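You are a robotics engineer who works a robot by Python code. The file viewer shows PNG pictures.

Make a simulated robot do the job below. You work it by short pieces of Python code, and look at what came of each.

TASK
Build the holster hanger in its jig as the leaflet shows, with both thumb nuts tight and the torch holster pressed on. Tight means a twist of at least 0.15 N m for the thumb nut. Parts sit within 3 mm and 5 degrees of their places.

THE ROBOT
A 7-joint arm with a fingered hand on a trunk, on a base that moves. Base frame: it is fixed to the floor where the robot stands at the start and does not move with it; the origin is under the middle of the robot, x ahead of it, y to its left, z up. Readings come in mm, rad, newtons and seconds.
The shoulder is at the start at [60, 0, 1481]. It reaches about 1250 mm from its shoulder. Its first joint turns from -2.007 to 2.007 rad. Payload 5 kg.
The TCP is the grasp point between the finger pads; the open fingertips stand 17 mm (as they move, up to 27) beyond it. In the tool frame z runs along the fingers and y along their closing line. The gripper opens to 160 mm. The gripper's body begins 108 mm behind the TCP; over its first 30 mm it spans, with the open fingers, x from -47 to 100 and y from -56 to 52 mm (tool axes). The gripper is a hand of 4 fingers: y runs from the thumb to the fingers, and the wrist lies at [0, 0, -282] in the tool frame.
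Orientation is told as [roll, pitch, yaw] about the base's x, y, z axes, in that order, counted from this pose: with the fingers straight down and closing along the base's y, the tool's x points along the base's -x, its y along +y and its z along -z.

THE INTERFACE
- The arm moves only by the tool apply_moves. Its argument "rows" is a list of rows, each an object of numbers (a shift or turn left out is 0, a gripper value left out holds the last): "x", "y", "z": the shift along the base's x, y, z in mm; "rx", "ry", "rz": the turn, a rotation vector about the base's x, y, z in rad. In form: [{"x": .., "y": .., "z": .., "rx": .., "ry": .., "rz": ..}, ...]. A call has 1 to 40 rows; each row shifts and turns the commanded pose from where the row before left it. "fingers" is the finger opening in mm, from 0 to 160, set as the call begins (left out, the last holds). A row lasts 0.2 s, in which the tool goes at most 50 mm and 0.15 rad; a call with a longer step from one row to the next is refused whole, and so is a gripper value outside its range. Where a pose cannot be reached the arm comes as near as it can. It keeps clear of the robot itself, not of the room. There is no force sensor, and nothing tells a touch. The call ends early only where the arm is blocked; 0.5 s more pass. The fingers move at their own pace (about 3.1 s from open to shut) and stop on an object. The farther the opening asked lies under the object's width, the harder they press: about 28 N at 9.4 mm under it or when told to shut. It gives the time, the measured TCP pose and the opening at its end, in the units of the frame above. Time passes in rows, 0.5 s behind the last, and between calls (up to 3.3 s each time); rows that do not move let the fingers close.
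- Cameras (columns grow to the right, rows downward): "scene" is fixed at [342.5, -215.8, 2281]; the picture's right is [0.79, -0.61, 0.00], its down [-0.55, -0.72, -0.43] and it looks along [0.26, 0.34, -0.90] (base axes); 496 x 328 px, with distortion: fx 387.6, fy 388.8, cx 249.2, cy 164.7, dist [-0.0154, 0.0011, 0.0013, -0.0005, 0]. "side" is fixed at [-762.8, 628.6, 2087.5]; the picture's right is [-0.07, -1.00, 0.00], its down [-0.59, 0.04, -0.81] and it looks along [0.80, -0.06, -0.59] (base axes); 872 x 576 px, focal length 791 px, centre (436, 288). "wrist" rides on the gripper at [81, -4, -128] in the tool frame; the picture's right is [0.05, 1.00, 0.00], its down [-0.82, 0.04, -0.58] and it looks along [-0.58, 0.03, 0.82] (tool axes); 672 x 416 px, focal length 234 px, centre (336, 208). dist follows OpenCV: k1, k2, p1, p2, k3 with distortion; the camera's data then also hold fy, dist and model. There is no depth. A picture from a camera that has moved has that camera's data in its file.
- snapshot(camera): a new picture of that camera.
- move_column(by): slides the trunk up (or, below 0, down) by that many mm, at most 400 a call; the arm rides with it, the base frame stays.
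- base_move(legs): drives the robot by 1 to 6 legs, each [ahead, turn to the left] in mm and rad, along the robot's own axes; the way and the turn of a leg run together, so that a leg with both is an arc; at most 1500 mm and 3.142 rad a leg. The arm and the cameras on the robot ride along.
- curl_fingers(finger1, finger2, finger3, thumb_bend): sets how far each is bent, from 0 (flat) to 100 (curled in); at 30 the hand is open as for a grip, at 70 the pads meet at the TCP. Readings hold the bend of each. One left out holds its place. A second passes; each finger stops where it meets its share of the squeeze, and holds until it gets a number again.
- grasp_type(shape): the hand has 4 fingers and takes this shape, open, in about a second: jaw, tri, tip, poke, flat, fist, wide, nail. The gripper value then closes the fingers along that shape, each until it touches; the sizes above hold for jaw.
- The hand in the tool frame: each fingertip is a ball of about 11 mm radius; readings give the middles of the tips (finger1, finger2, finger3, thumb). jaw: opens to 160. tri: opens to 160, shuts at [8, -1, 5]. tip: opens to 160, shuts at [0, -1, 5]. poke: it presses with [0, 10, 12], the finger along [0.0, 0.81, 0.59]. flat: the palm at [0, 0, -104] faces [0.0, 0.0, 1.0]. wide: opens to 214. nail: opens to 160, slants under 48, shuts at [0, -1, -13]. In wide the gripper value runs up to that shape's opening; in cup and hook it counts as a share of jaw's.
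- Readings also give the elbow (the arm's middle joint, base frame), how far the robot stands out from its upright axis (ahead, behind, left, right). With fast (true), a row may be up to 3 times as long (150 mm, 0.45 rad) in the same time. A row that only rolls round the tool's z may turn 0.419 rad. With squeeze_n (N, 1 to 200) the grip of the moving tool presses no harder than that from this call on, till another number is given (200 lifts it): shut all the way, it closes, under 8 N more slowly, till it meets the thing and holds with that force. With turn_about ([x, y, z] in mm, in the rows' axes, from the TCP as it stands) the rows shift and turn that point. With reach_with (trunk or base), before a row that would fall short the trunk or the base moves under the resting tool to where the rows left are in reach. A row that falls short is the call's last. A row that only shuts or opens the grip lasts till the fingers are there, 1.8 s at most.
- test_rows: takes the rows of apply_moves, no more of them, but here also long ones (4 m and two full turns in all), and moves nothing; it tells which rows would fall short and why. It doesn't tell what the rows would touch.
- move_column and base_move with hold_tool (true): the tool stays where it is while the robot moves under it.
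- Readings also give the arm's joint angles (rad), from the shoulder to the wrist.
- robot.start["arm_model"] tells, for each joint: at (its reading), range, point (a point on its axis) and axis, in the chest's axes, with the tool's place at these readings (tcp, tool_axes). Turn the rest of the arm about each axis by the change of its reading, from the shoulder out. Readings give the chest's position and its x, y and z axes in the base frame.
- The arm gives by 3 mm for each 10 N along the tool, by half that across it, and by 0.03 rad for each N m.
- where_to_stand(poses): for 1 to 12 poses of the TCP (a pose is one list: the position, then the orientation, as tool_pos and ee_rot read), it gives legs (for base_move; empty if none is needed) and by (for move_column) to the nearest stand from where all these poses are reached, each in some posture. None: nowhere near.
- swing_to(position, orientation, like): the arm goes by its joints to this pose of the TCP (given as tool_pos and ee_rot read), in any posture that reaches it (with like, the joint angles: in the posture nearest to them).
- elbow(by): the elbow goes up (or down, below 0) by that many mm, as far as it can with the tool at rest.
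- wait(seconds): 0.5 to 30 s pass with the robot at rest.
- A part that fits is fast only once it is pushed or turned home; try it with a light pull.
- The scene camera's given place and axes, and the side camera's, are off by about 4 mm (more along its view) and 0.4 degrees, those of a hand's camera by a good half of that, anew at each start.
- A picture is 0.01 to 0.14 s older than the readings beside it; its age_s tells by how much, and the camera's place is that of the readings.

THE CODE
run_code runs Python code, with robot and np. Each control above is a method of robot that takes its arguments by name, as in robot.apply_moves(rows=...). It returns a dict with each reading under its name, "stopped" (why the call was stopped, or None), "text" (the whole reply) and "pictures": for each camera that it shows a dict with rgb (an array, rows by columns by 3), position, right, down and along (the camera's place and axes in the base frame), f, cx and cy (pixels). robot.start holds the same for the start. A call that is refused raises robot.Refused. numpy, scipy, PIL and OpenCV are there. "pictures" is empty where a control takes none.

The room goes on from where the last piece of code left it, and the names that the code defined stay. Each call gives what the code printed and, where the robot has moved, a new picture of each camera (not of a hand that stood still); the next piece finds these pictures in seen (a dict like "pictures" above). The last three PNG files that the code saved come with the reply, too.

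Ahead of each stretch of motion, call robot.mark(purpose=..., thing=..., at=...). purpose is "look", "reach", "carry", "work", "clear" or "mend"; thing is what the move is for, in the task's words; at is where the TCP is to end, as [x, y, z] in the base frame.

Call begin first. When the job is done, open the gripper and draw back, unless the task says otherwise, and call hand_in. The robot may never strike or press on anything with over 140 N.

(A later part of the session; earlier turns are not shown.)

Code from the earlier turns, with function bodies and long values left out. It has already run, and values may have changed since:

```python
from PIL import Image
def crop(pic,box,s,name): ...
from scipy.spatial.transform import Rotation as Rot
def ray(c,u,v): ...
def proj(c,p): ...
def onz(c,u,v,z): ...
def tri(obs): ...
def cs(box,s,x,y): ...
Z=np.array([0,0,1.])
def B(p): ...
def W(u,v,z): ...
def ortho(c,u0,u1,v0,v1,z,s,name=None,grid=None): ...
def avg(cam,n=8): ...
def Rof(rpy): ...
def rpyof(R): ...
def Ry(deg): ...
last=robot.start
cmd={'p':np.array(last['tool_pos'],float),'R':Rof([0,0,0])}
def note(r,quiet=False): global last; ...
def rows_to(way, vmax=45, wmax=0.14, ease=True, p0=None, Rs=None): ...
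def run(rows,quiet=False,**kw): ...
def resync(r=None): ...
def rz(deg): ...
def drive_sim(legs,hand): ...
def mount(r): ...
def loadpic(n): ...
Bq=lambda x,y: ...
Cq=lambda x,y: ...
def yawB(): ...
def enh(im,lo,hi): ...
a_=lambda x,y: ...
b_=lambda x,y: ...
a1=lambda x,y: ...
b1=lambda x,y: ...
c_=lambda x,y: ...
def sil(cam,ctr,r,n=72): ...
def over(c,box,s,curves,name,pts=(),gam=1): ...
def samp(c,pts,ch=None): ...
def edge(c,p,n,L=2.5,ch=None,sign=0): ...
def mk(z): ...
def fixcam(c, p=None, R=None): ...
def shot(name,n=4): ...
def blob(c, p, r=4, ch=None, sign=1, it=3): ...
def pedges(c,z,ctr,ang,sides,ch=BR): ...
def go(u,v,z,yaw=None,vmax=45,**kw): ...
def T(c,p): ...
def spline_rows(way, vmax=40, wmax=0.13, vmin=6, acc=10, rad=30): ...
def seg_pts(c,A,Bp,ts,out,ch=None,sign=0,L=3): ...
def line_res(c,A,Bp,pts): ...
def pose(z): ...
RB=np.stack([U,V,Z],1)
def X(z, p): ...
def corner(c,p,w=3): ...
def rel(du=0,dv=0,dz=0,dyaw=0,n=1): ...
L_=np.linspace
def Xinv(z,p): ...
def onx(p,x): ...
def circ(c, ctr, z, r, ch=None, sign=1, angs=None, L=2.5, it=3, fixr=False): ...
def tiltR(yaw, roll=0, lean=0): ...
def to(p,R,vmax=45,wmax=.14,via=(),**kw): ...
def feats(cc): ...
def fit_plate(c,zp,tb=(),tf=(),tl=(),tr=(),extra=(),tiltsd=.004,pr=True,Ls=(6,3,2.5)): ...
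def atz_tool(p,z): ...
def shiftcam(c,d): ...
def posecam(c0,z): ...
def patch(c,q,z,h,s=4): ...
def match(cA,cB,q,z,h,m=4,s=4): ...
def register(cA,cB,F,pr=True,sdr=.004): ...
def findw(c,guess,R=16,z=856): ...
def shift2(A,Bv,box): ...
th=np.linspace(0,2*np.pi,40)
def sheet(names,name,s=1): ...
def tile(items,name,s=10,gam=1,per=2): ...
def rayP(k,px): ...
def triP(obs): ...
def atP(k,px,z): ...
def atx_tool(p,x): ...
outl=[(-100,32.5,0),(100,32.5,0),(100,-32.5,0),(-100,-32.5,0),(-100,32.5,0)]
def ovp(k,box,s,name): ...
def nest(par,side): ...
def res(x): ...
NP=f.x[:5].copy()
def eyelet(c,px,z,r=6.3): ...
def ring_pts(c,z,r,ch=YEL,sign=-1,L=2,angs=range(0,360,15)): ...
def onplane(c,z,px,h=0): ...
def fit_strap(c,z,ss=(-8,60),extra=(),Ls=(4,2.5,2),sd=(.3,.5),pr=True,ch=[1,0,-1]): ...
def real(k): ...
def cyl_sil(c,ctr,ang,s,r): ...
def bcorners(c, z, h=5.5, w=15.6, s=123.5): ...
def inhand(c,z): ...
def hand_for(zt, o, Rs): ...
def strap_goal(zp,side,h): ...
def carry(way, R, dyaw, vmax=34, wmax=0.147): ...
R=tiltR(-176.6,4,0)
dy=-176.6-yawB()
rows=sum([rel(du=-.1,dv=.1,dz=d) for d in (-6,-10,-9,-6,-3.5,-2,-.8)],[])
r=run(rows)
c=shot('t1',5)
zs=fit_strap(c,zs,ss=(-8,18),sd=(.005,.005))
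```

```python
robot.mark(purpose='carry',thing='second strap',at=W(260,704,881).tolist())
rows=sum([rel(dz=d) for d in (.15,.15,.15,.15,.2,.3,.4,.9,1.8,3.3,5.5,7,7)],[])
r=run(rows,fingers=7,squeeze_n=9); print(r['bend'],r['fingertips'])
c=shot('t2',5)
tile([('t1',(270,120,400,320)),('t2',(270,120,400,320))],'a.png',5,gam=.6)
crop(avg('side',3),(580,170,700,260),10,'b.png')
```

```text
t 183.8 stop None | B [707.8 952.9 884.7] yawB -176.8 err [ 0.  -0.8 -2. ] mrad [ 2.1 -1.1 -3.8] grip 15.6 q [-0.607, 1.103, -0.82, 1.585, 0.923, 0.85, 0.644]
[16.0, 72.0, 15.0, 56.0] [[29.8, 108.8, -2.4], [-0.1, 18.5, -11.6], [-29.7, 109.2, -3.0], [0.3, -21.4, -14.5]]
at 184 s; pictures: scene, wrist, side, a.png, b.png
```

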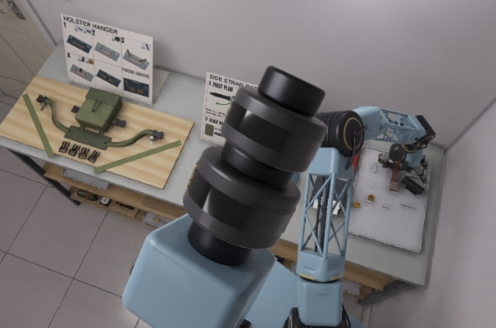

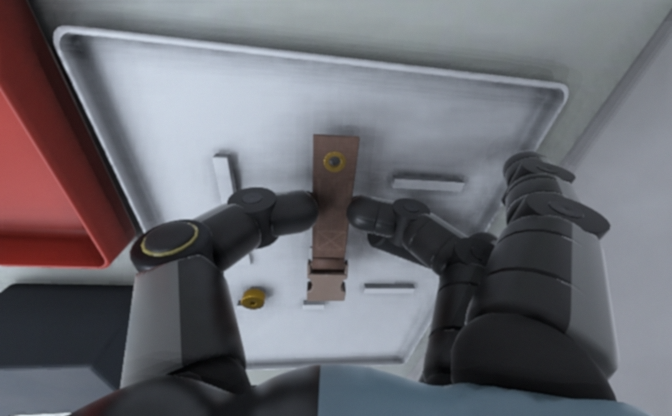

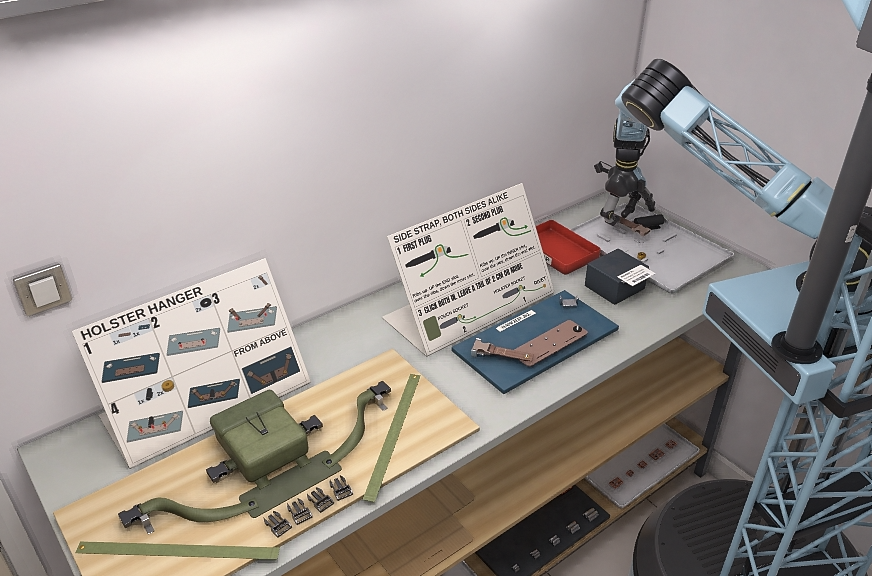

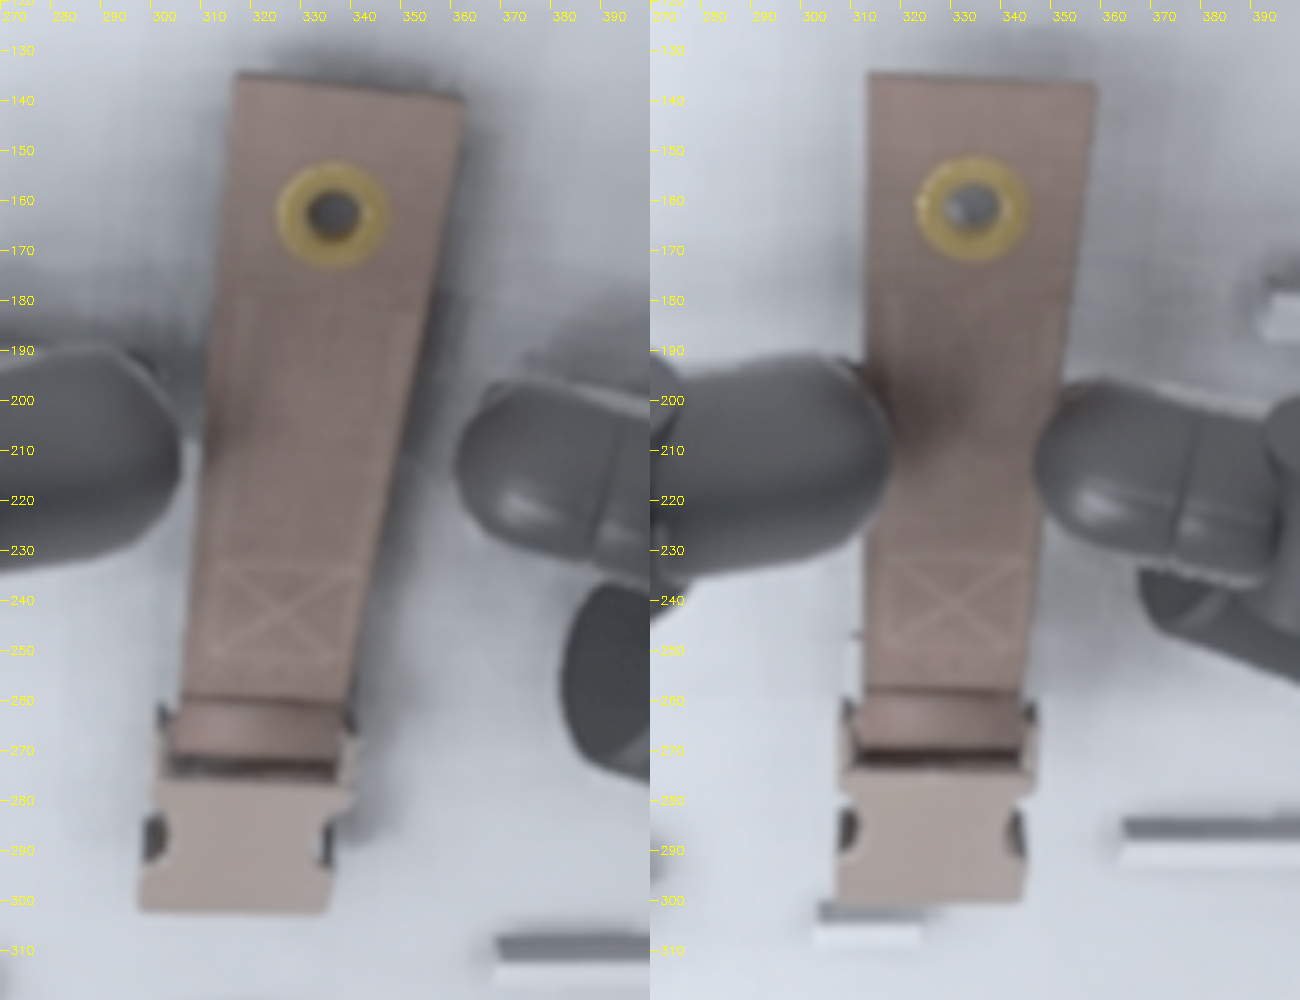

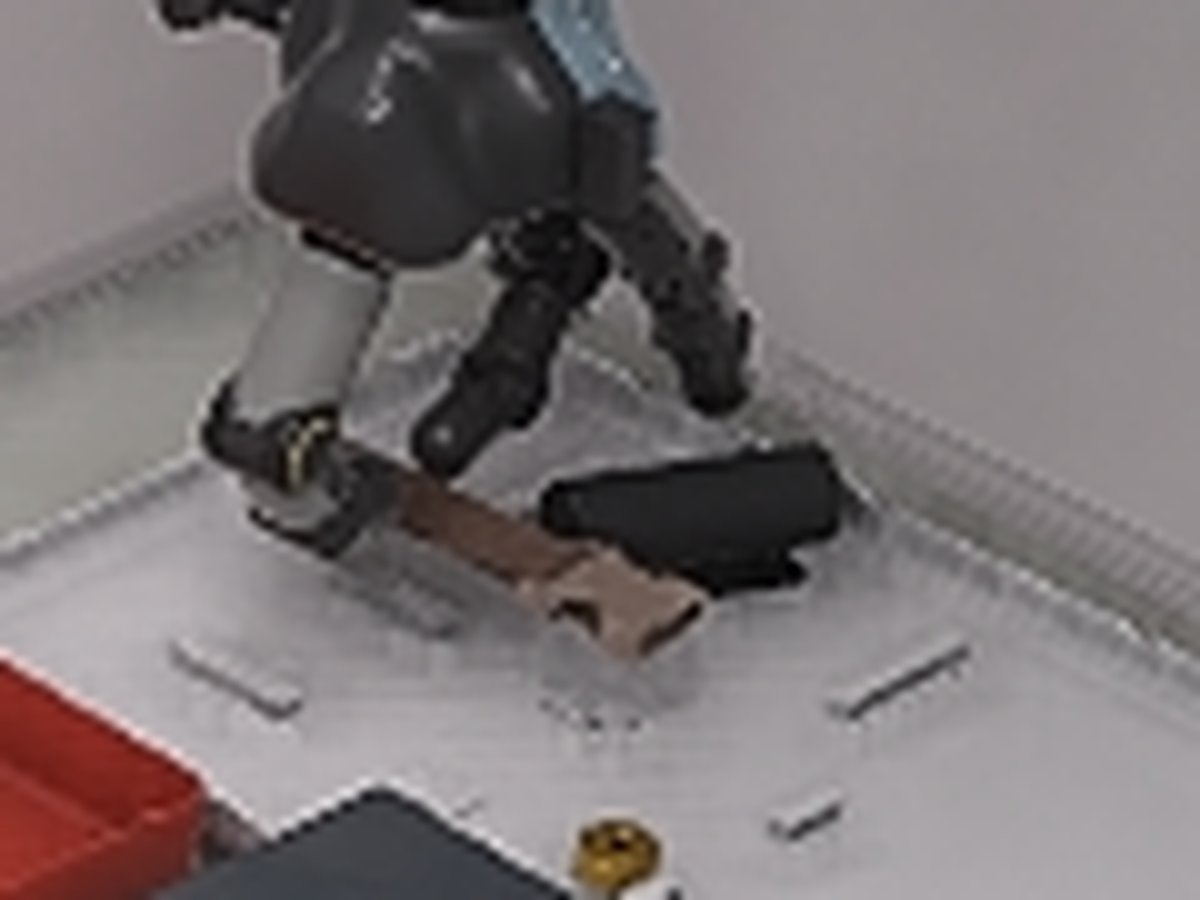

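```python
ex2=[((-15.6,-123.5,5.5),(307,300.8)),((15.6,-123.5,5.5),(344.3,300.1))]
zs=fit_strap(c,[*B(onz(c,334.2,161.7,892)),0,-.07,.05],ss=(-8,18),sd=(.1,.1),extra=ex2)
o,Rs=inhand(c,zs); print(o,Rs.round(3).tolist())
zpl=np.array([158.5,688,879.8,0,0,np.radians(-.5)])
zt=strap_goal(zpl,1,30); zt[5]+=np.radians(.2)
P,R=hand_for(zt,o,Rs); print(B(P))
y1=np.degrees(np.arctan2(*(-(RB.T@R[:,1]))[[1,0]])); dy=y1-yawB(); print(y1,dy)
rows=carry([(W(700,945,950),2),(W(590,865,992),45),(W(430,775,998),100),(P+W(30,15,50),dy-8),(P,dy)],R,dy)
print(len(rows),max(np.linalg.norm([x['rx'],x['ry'],x['rz']]) for x in rows))
robot.mark(purpose='carry',thing='second strap',at=(P-25*Z).tolist())
r=run(rows); print(r['bend'],r['fingertips'])
c=shot('t3',5)
Image.fromarray(c['rgb']).resize((1344,832),Image.LANCZOS).save('w.png')
crop(avg('side',3),(510,260,650,370),9,'b.png')
```

```text
strap [705.4 982.2 889.5] [-0.21, -4.08, 2.69] cost 17.1 70
[28.6 -0.6 -2.8] [[-0.01, 1.0, 0.006], [1.0, 0.01, -0.001], [-0.001, 0.006, -1.0]]
[258.8 703.6 906.8]
-34.51148898017043 142.08851101982918
23 0.14390833805474734
t 188.9 stop None | B [258.4 702.7 907.1] yawB -34.7 err [-0.4 -0.9  0.3] mrad [-3.7 -2.5 -2.6] grip 15.6 q [-1.028, 0.654, -0.246, 2.154, 0.415, 0.386, -0.846]
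[15.0, 72.0, 15.0, 56.0] [[29.8, 108.8, -2.4], [-0.1, 18.5, -11.6], [-29.7, 109.2, -3.0], [0.3, -21.4, -14.5]]
at 189 s; pictures: scene, wrist, side, w.png, b.png
```

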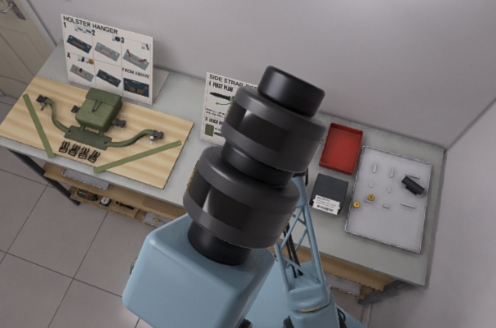

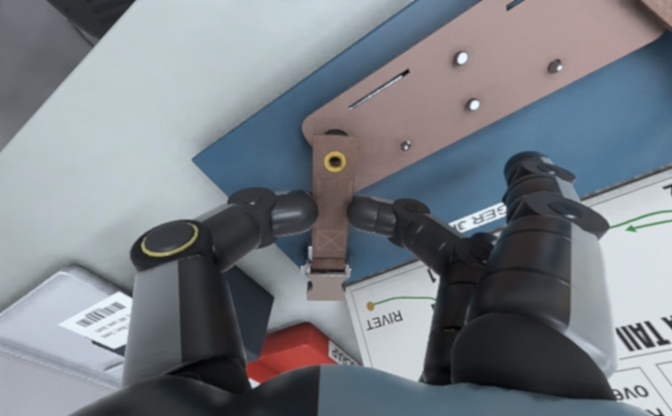

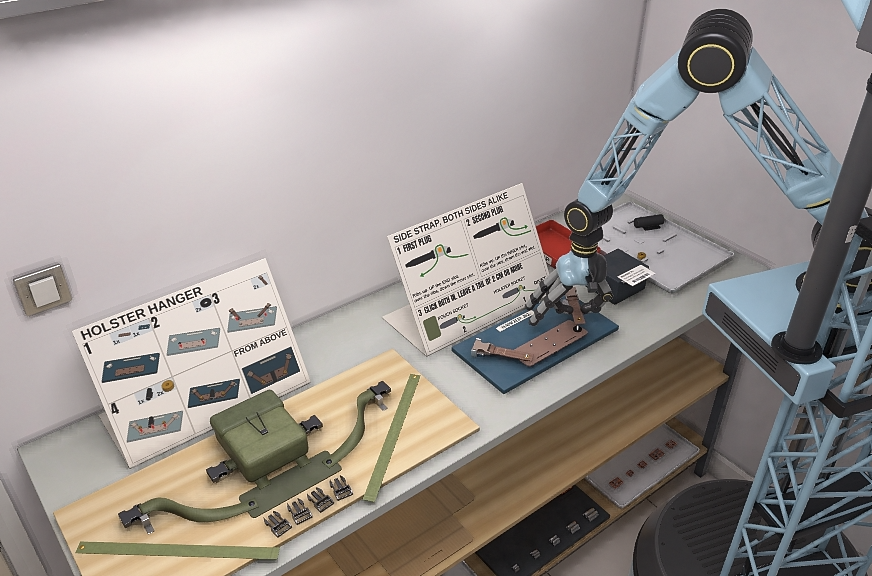

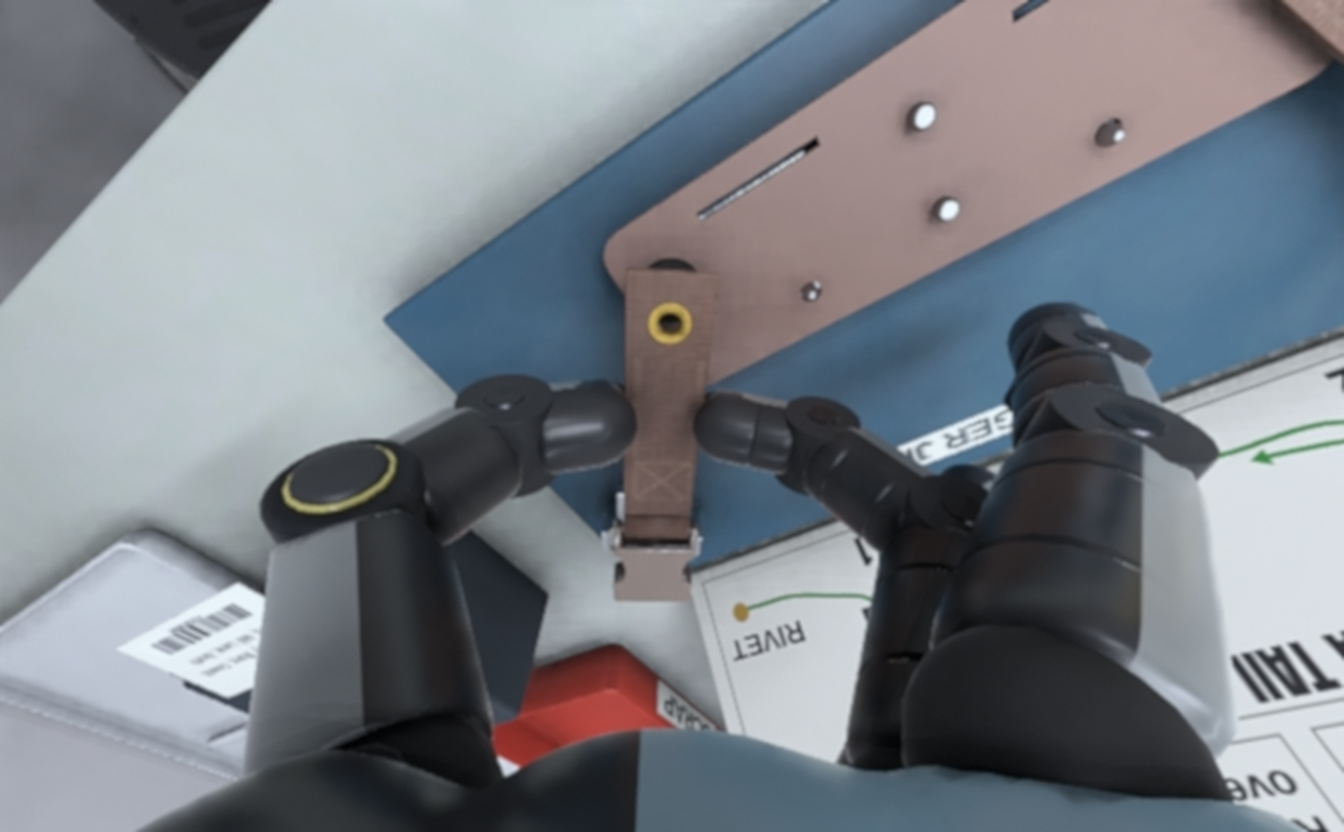

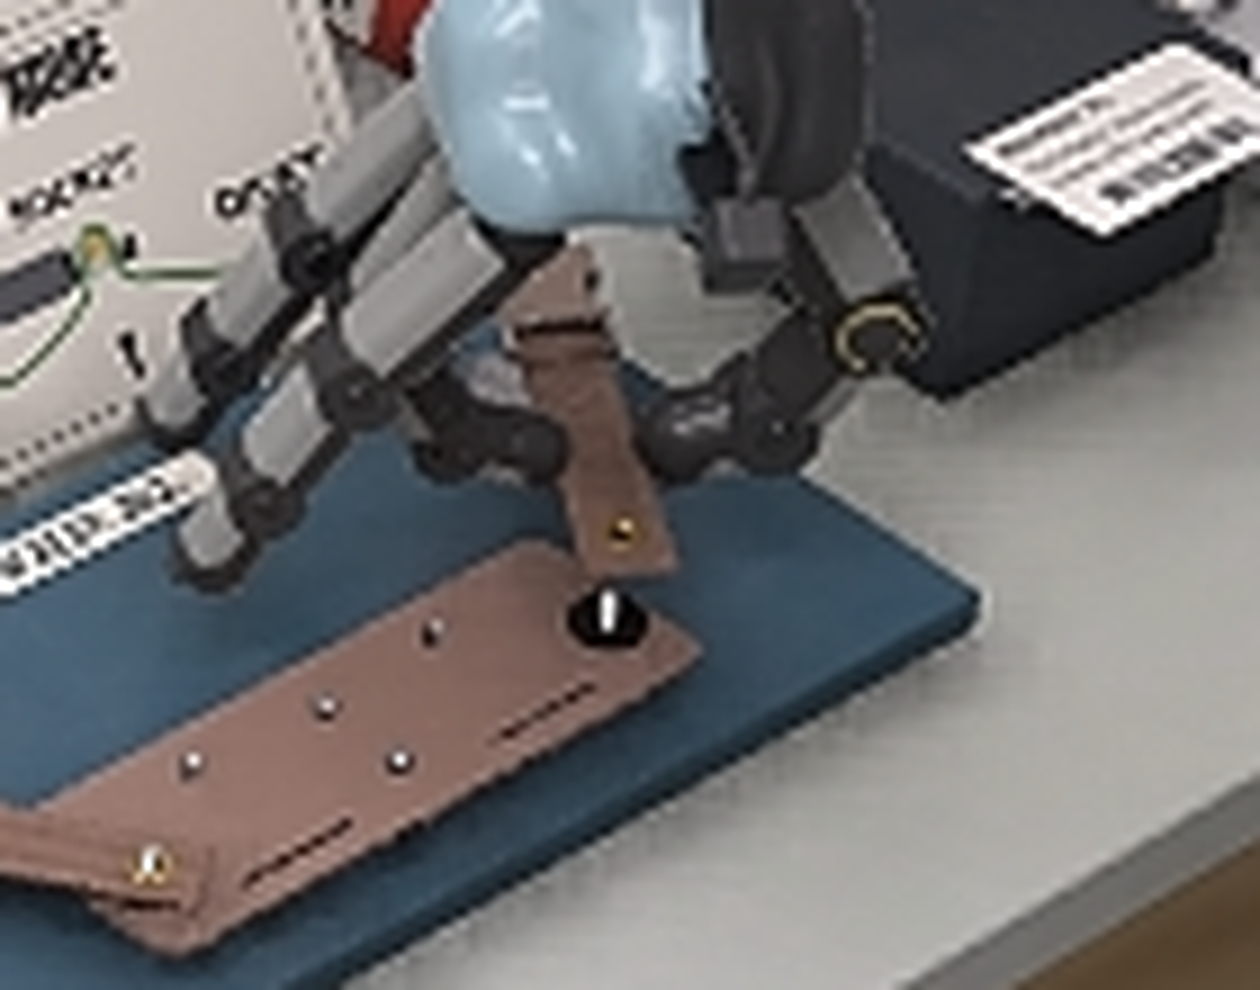

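```python
p1=blob(c,(462,58),6,None,1)[0]; p2=blob(c,(473.5,104.5),6,None,1)[0]
zq=fit_plate(c,zpl,tb=L_(.05,.9,24),tf=L_(.48,.97,16),tr=L_(0,.06,3),extra=[((0,-14,4.6),p1),((0,14,4.6),p2)])
print(Xinv(zq,onz(c,*p1,zq[2]+4.6)),Xinv(zq,onz(c,*p2,zq[2]+4.6)),Xinv(zq,onz(c,405.5,146,zq[2])),Xinv(zq,onz(c,554,66,zq[2])))
zs=fit_strap(c,zt,ss=(48,72),sd=(.03,.03),extra=ex2)
oo,Rs2=inhand(c,zs); print(oo,Rs2.round(3).tolist())
print('eyelet in plate frame',Xinv(zq,X(zs,(0,0,0))),'with z=-5',Xinv(zq,c['P']+c['Rm']@atz_tool(proj(c,X(zs,(0,0,0)))[0],-5)),'angle',np.degrees(zs[5]-zq[5])-180)
cur=[proj(c,X(zq,np.c_[84.7+11*np.cos(th),-7.6+11*np.sin(th),0*th+1.6])),proj(c,X(zq,np.c_[84.7+2.5*np.cos(th),-7.6+2.5*np.sin(th),0*th+12])),proj(c,X(zq,outl))]
cur.append(proj(c,X(zq,nest(NP,1)[[0,1,2,3,0]])))
over(c,(290,90,430,200),8,cur,'a.png'); over(c,(280,230,380,310),10,cur,'b.png')
```

```text
plate [158.7 688.1 878.5] [1.28, -0.08, -0.05] cost 9.1 49
[  0.2 -13.9   4.9] [ 0.1 13.8  4.3] [44.5 18.2 -0.5] [-44.7  17.9  -0.3]
strap [242.3 678.7 912.6] [0.43, 0.99, 144.97] cost 48.1 70
[29.9 -0.6 -5.6] [[-0.008, 1.0, -0.001], [1.0, 0.008, 0.013], [0.013, -0.001, -1.0]]
eyelet in plate frame [83.6 -8.6 34.2] with z=-5 [83.8 -8.4 33.5] angle -34.97803422718965
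at 189 s; pictures: a.png, b.png
```

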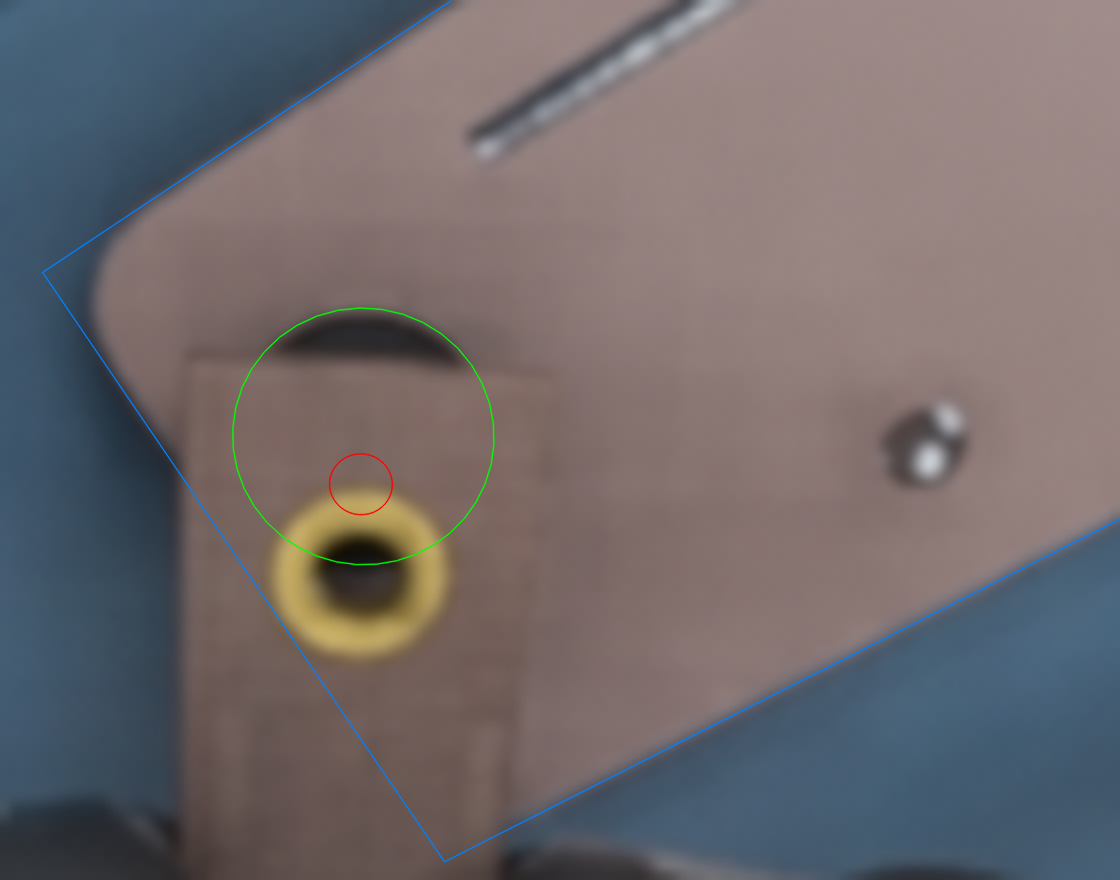

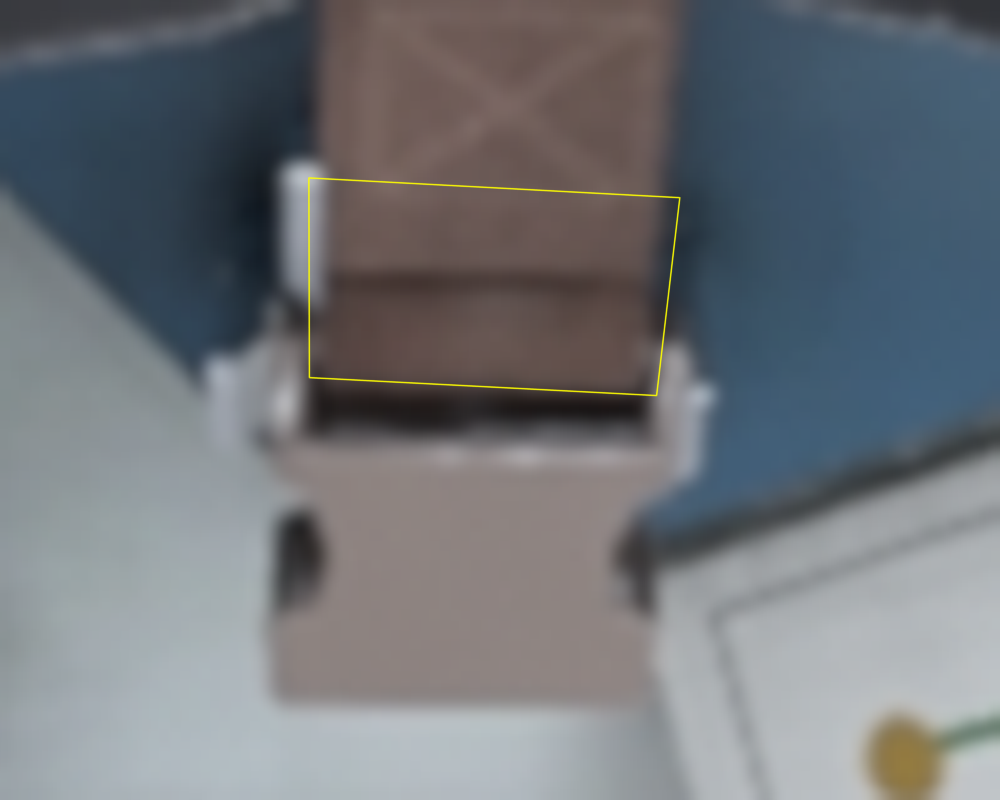

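```python
oo=atz_tool(proj(c,X(zs,(0,0,0)))[0],-5.2)
st=T(c,X(zq,(84.7,-7.6,1.6)))+[-.5,0,0]; print('stud foot in tool',st,'eyelet',oo)
gm=atz_tool((325.9,270.5),st[2]-14); print('guides',gm,'buckle',T(c,X(zs,(0,-116,0))))
bk=T(c,X(zs,(0,-116,0)))
dn=c['Rm'].T@(-Z); print(dn)
e1=(st-dn*(st[2]-oo[2]))-oo; e2=(gm-dn*(gm[2]-bk[2]))-bk; print(e1,e2)
a=-(e2[1]-e1[1])/116; print('turn about tool z',np.degrees(a))
Rn=Rot.from_rotvec([0,0,-a]).as_matrix()@cmd['R']
h=st[2]+1.6-oo[2]; print('h',h)
Pn=cmd['p']+c['Rm']@e1+(cmd['R']-Rn)@oo-(h-17)*Z
r=to(Pn,Rn,vmax=6)
c=shot('t4',5)
tile([('t4',(300,120,375,200)),('t4',(290,240,370,320))],'a.png',11,gam=.7)
crop(avg('side',3),(550,300,610,345),18,'b.png')
```

```text
stud foot in tool [27.1 -0.3 26.9] eyelet [29.7 -0.5 -5.2]
guides [-83.2  -2.8  12.9] buckle [-86.1  -1.5  -5.6]
[-0.  0.  1.]
[-2.4  0.1  0. ] [ 3.  -1.4  0. ]
turn about tool z 0.7562890106561702
h 33.69342238493731
t 190.0 stop None | B [259.9 705.4 887.9] yawB -35.2 err [-0.6  0.  -2.2] mrad [ 3.8 -0.5  1.5] grip 15.6 q [-1.004, 0.686, -0.22, 2.154, 0.431, 0.342, -0.855]
at 190 s; pictures: scene, wrist, side, a.png, b.png
```

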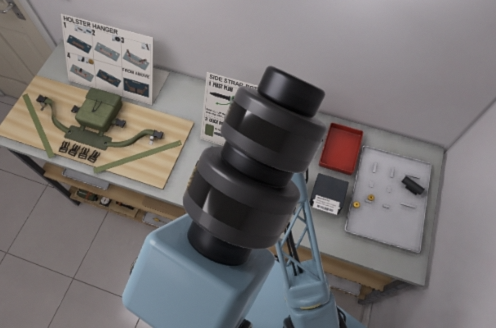

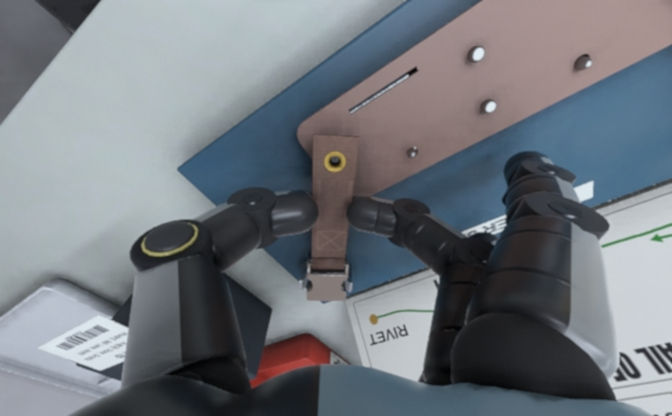

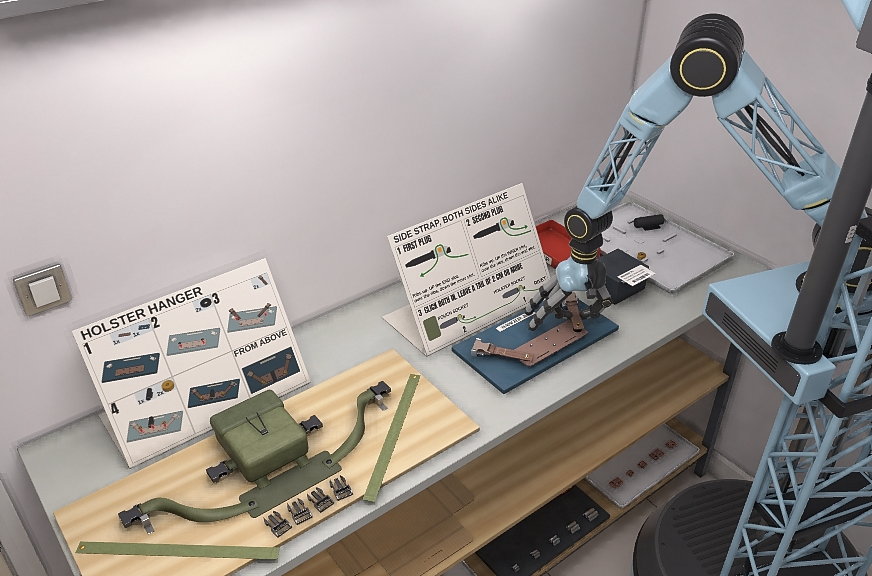

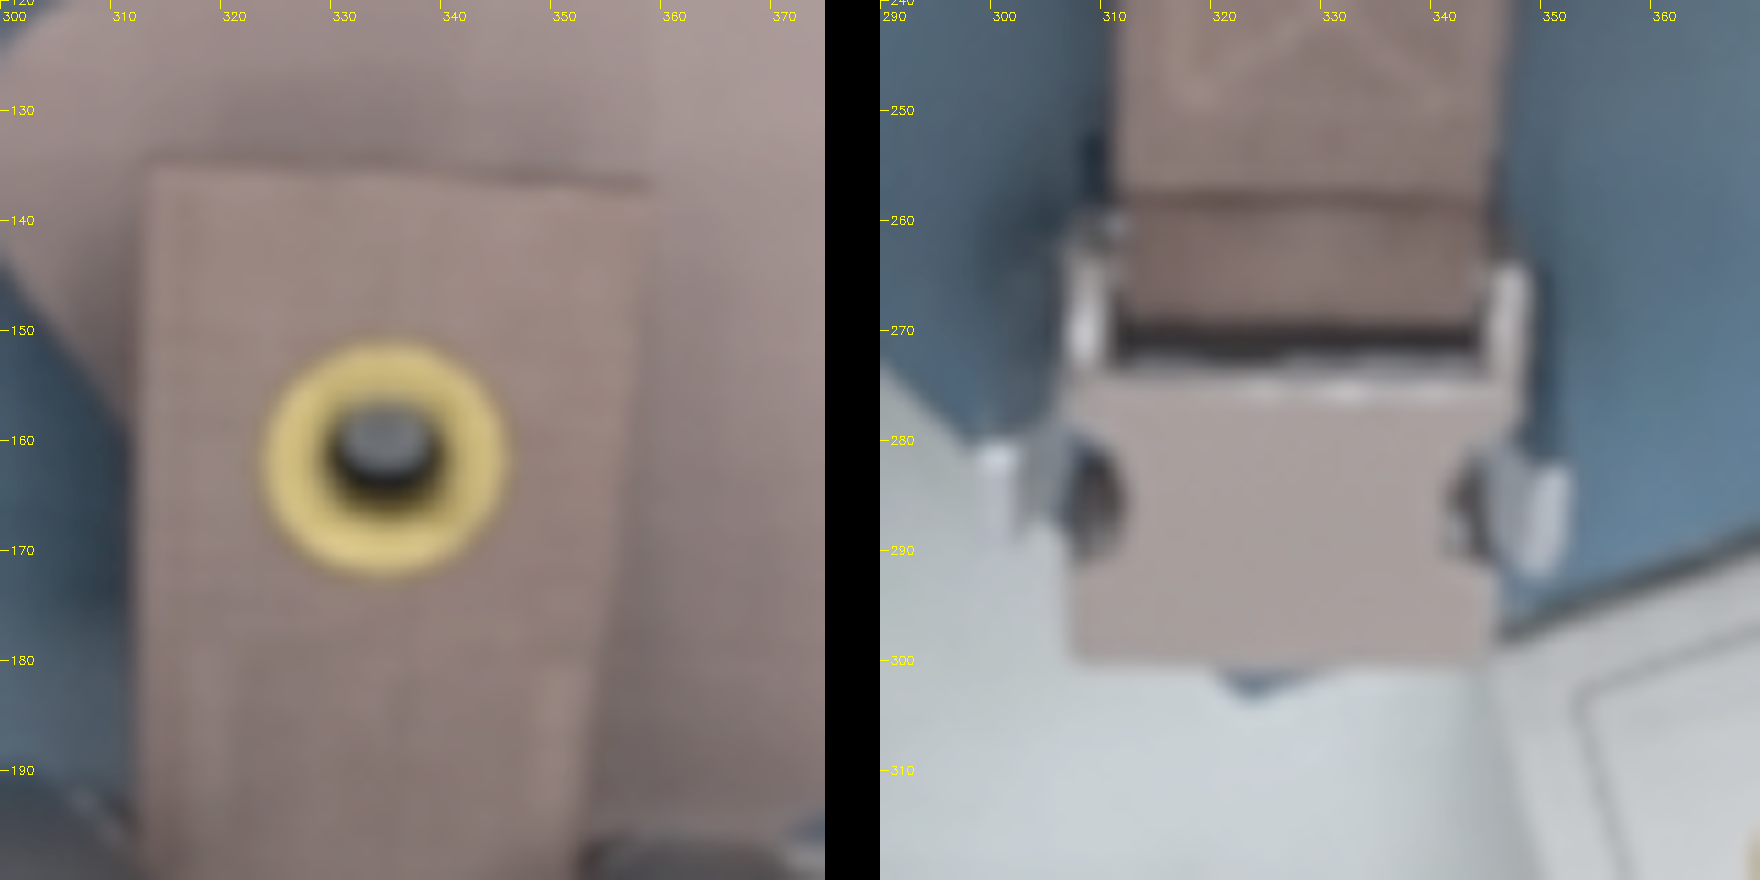

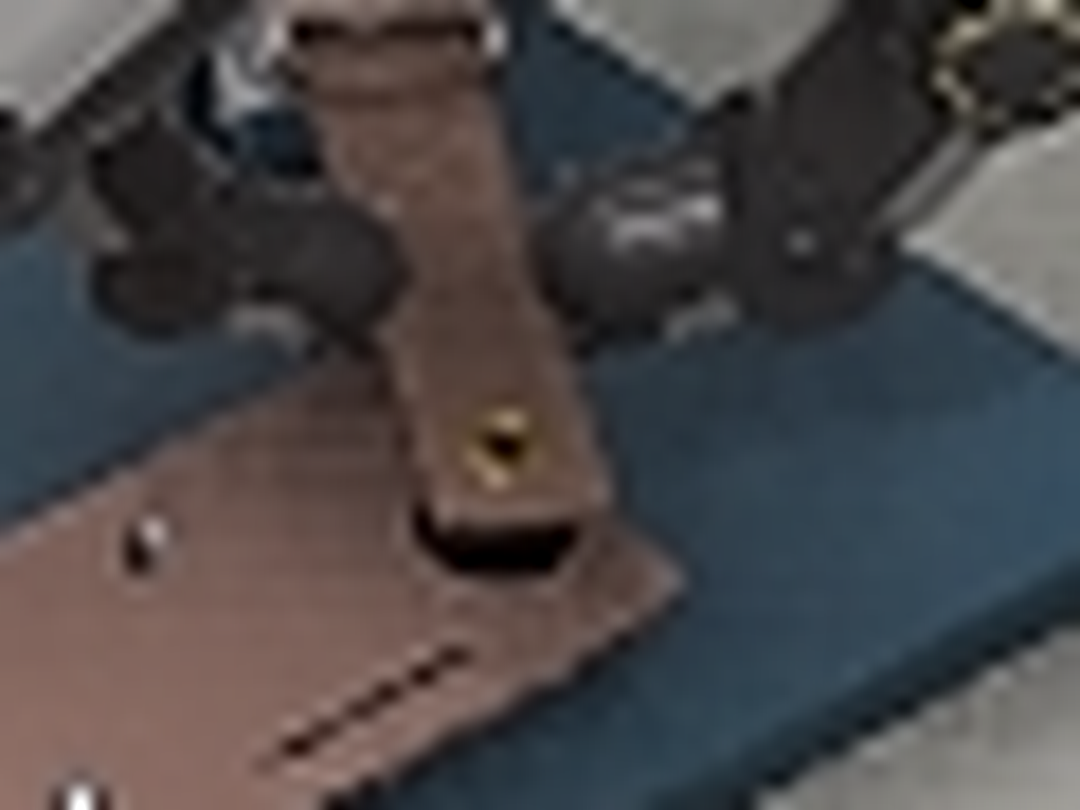

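```python
r=run(sum([rel(dz=d) for d in (-2,-3,-2.5,-1.2)],[]))
c=shot('t5',5)
tile([('t5',(300,120,375,200)),('t5',(290,240,370,320))],'a.png',11,gam=.7)
crop(avg('side',3),(530,280,630,350),12,'b.png')
```

```text
t 191.1 stop None | B [258.4 705.  878.9] yawB -35.2 err [-2.  -0.3 -2.5] mrad [ 3.8 -0.5  1.5] grip 15.6 q [-0.995, 0.703, -0.208, 2.15, 0.435, 0.326, -0.859]
at 191 s; pictures: scene, wrist, side, a.png, b.png
```

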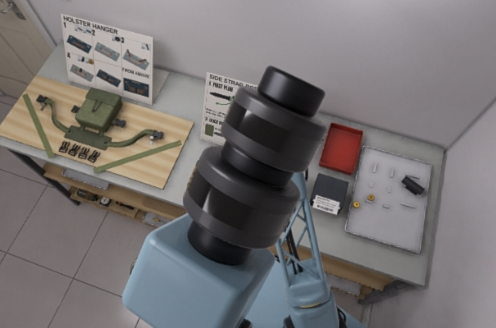

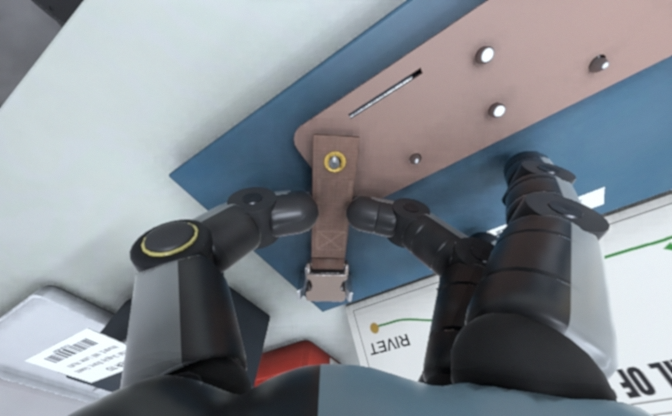

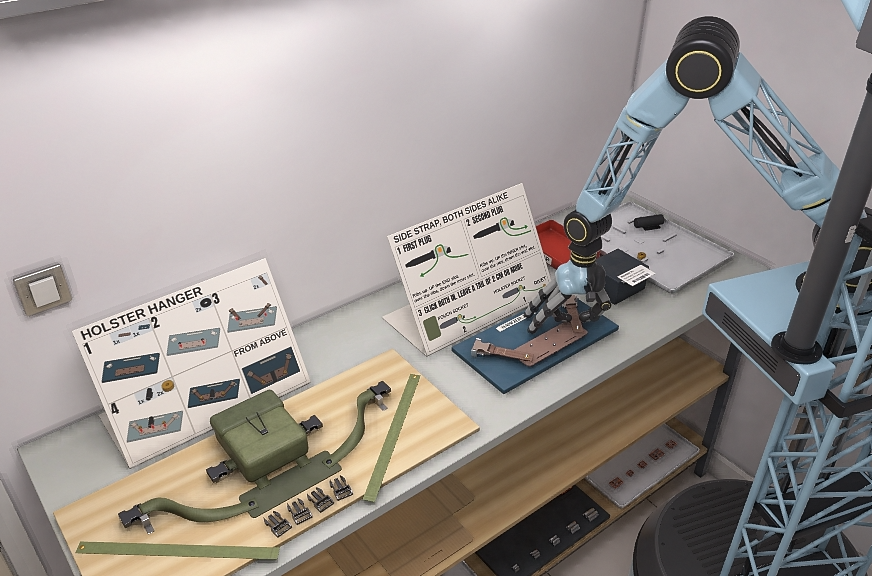

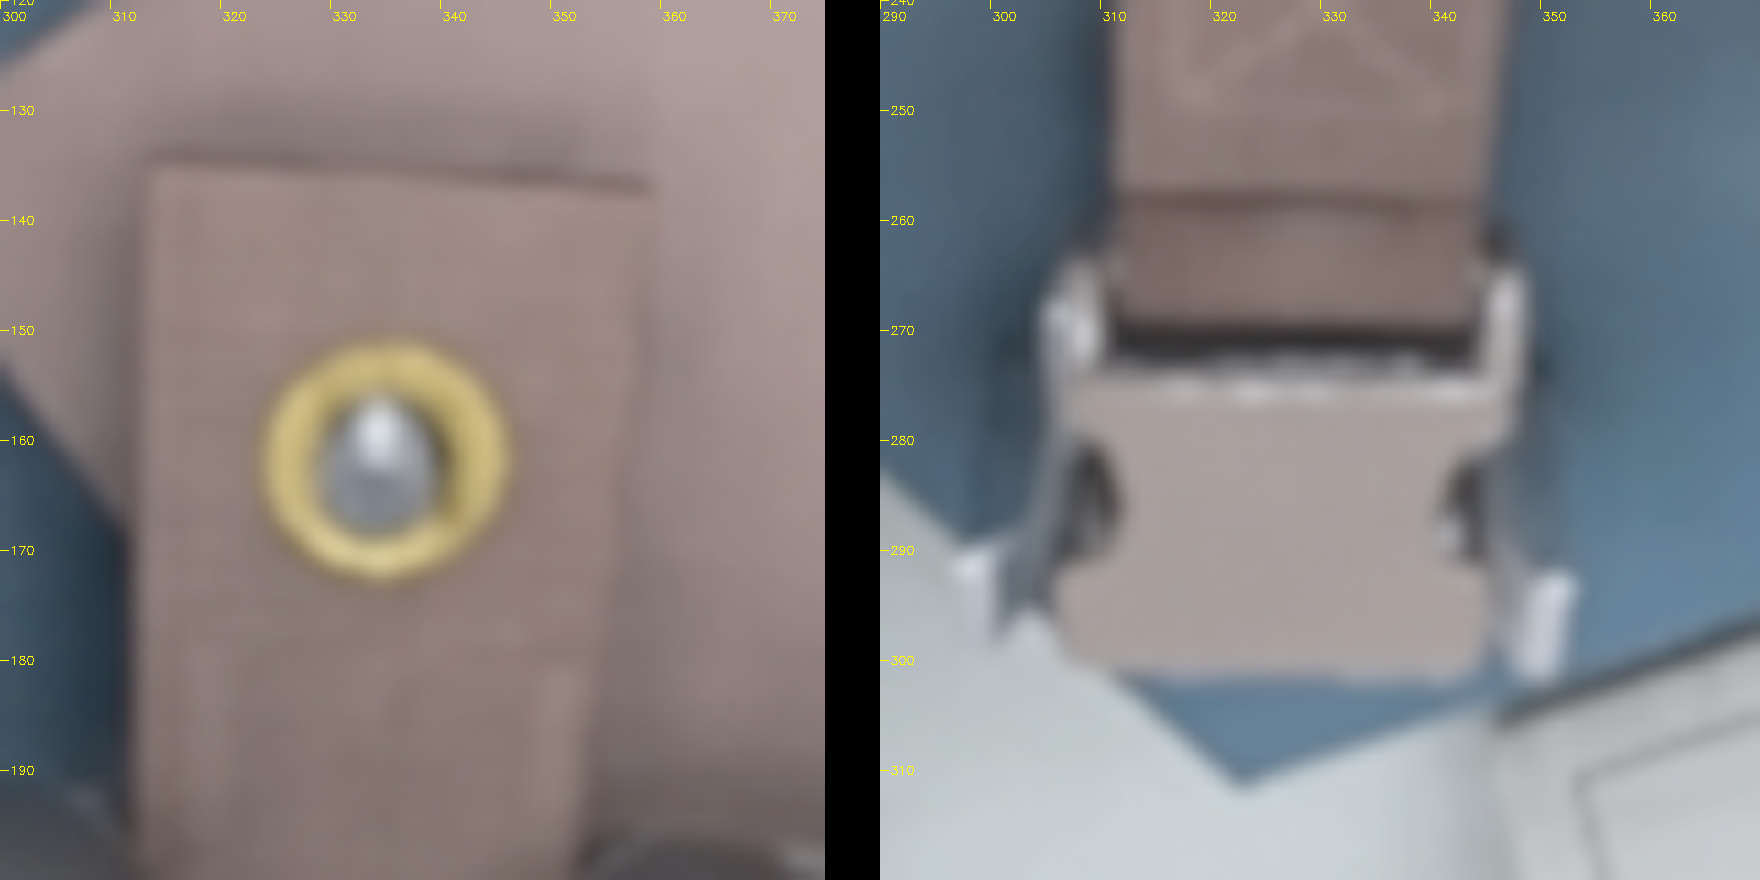

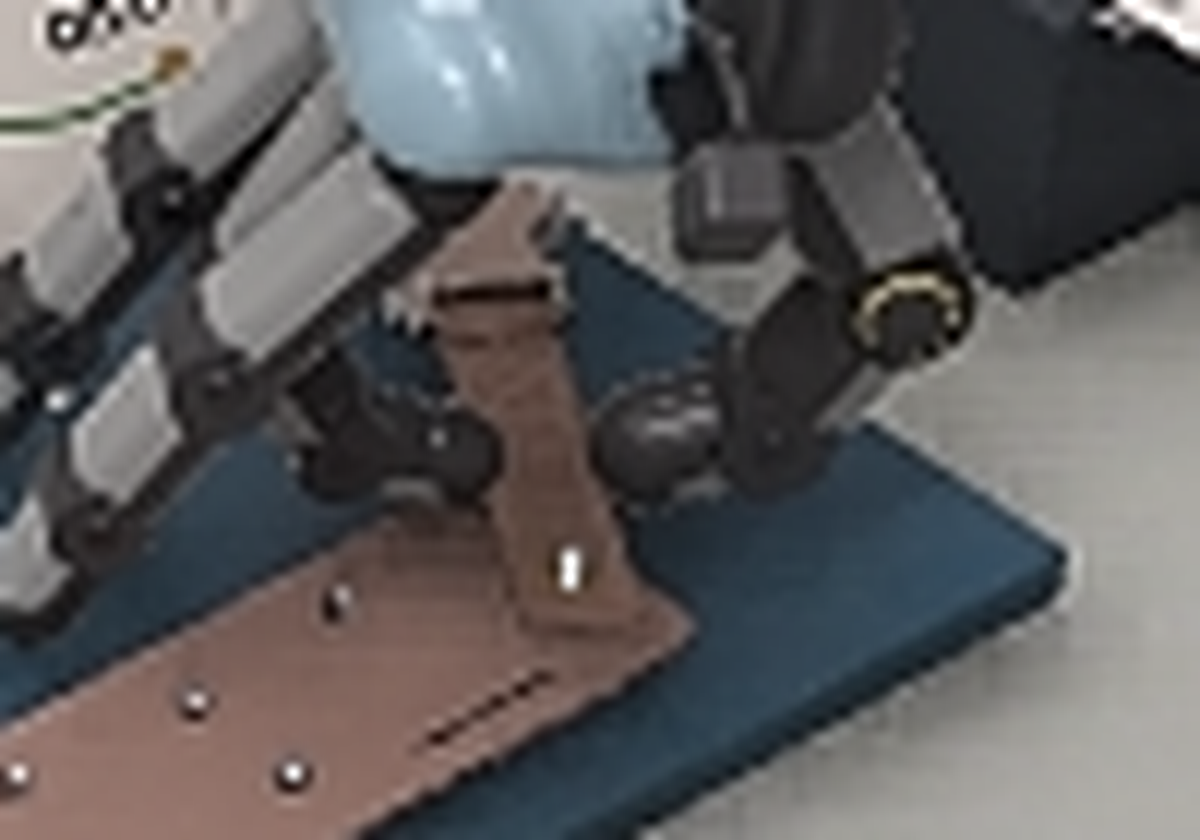

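```python
robot.mark(purpose='clear',thing='second strap',at=W(265,705,935).tolist())
r=run(rel(n=1),fingers=32)
r=run(rel(dz=6)+rel(dz=15)+rel(du=2,dz=20)+rel(du=3,dz=12))
c=shot('t6',5)
Image.fromarray(c['rgb']).resize((1344,832),Image.LANCZOS).save('w.png')
tile([('x0',(470,80,570,165)),('x0',(572,25,672,110)),('tray0',(400,10,500,95)),('s16',(265,275,365,360)),('t1',(200,280,300,365)),('s15',(265,245,365,330))],'a.png',6,gam=.8,per=3)
```

```text
t 192.6 stop None | B [258.4 705.  878.9] yawB -35.2 err [-2.  -0.3 -2.5] mrad [ 3.8 -0.5  1.5] grip 30.8 q [-0.995, 0.703, -0.206, 2.15, 0.435, 0.326, -0.859]
t 194.0 stop None | B [265.2 704.6 932.3] yawB -35.2 err [-0.2 -0.8 -2.1] mrad [ 3.8 -0.5  1.5] grip 31.6 q [-1.035, 0.6, -0.264, 2.168, 0.382, 0.415, -0.817]
at 194 s; pictures: scene, wrist, side, w.png, a.png
```

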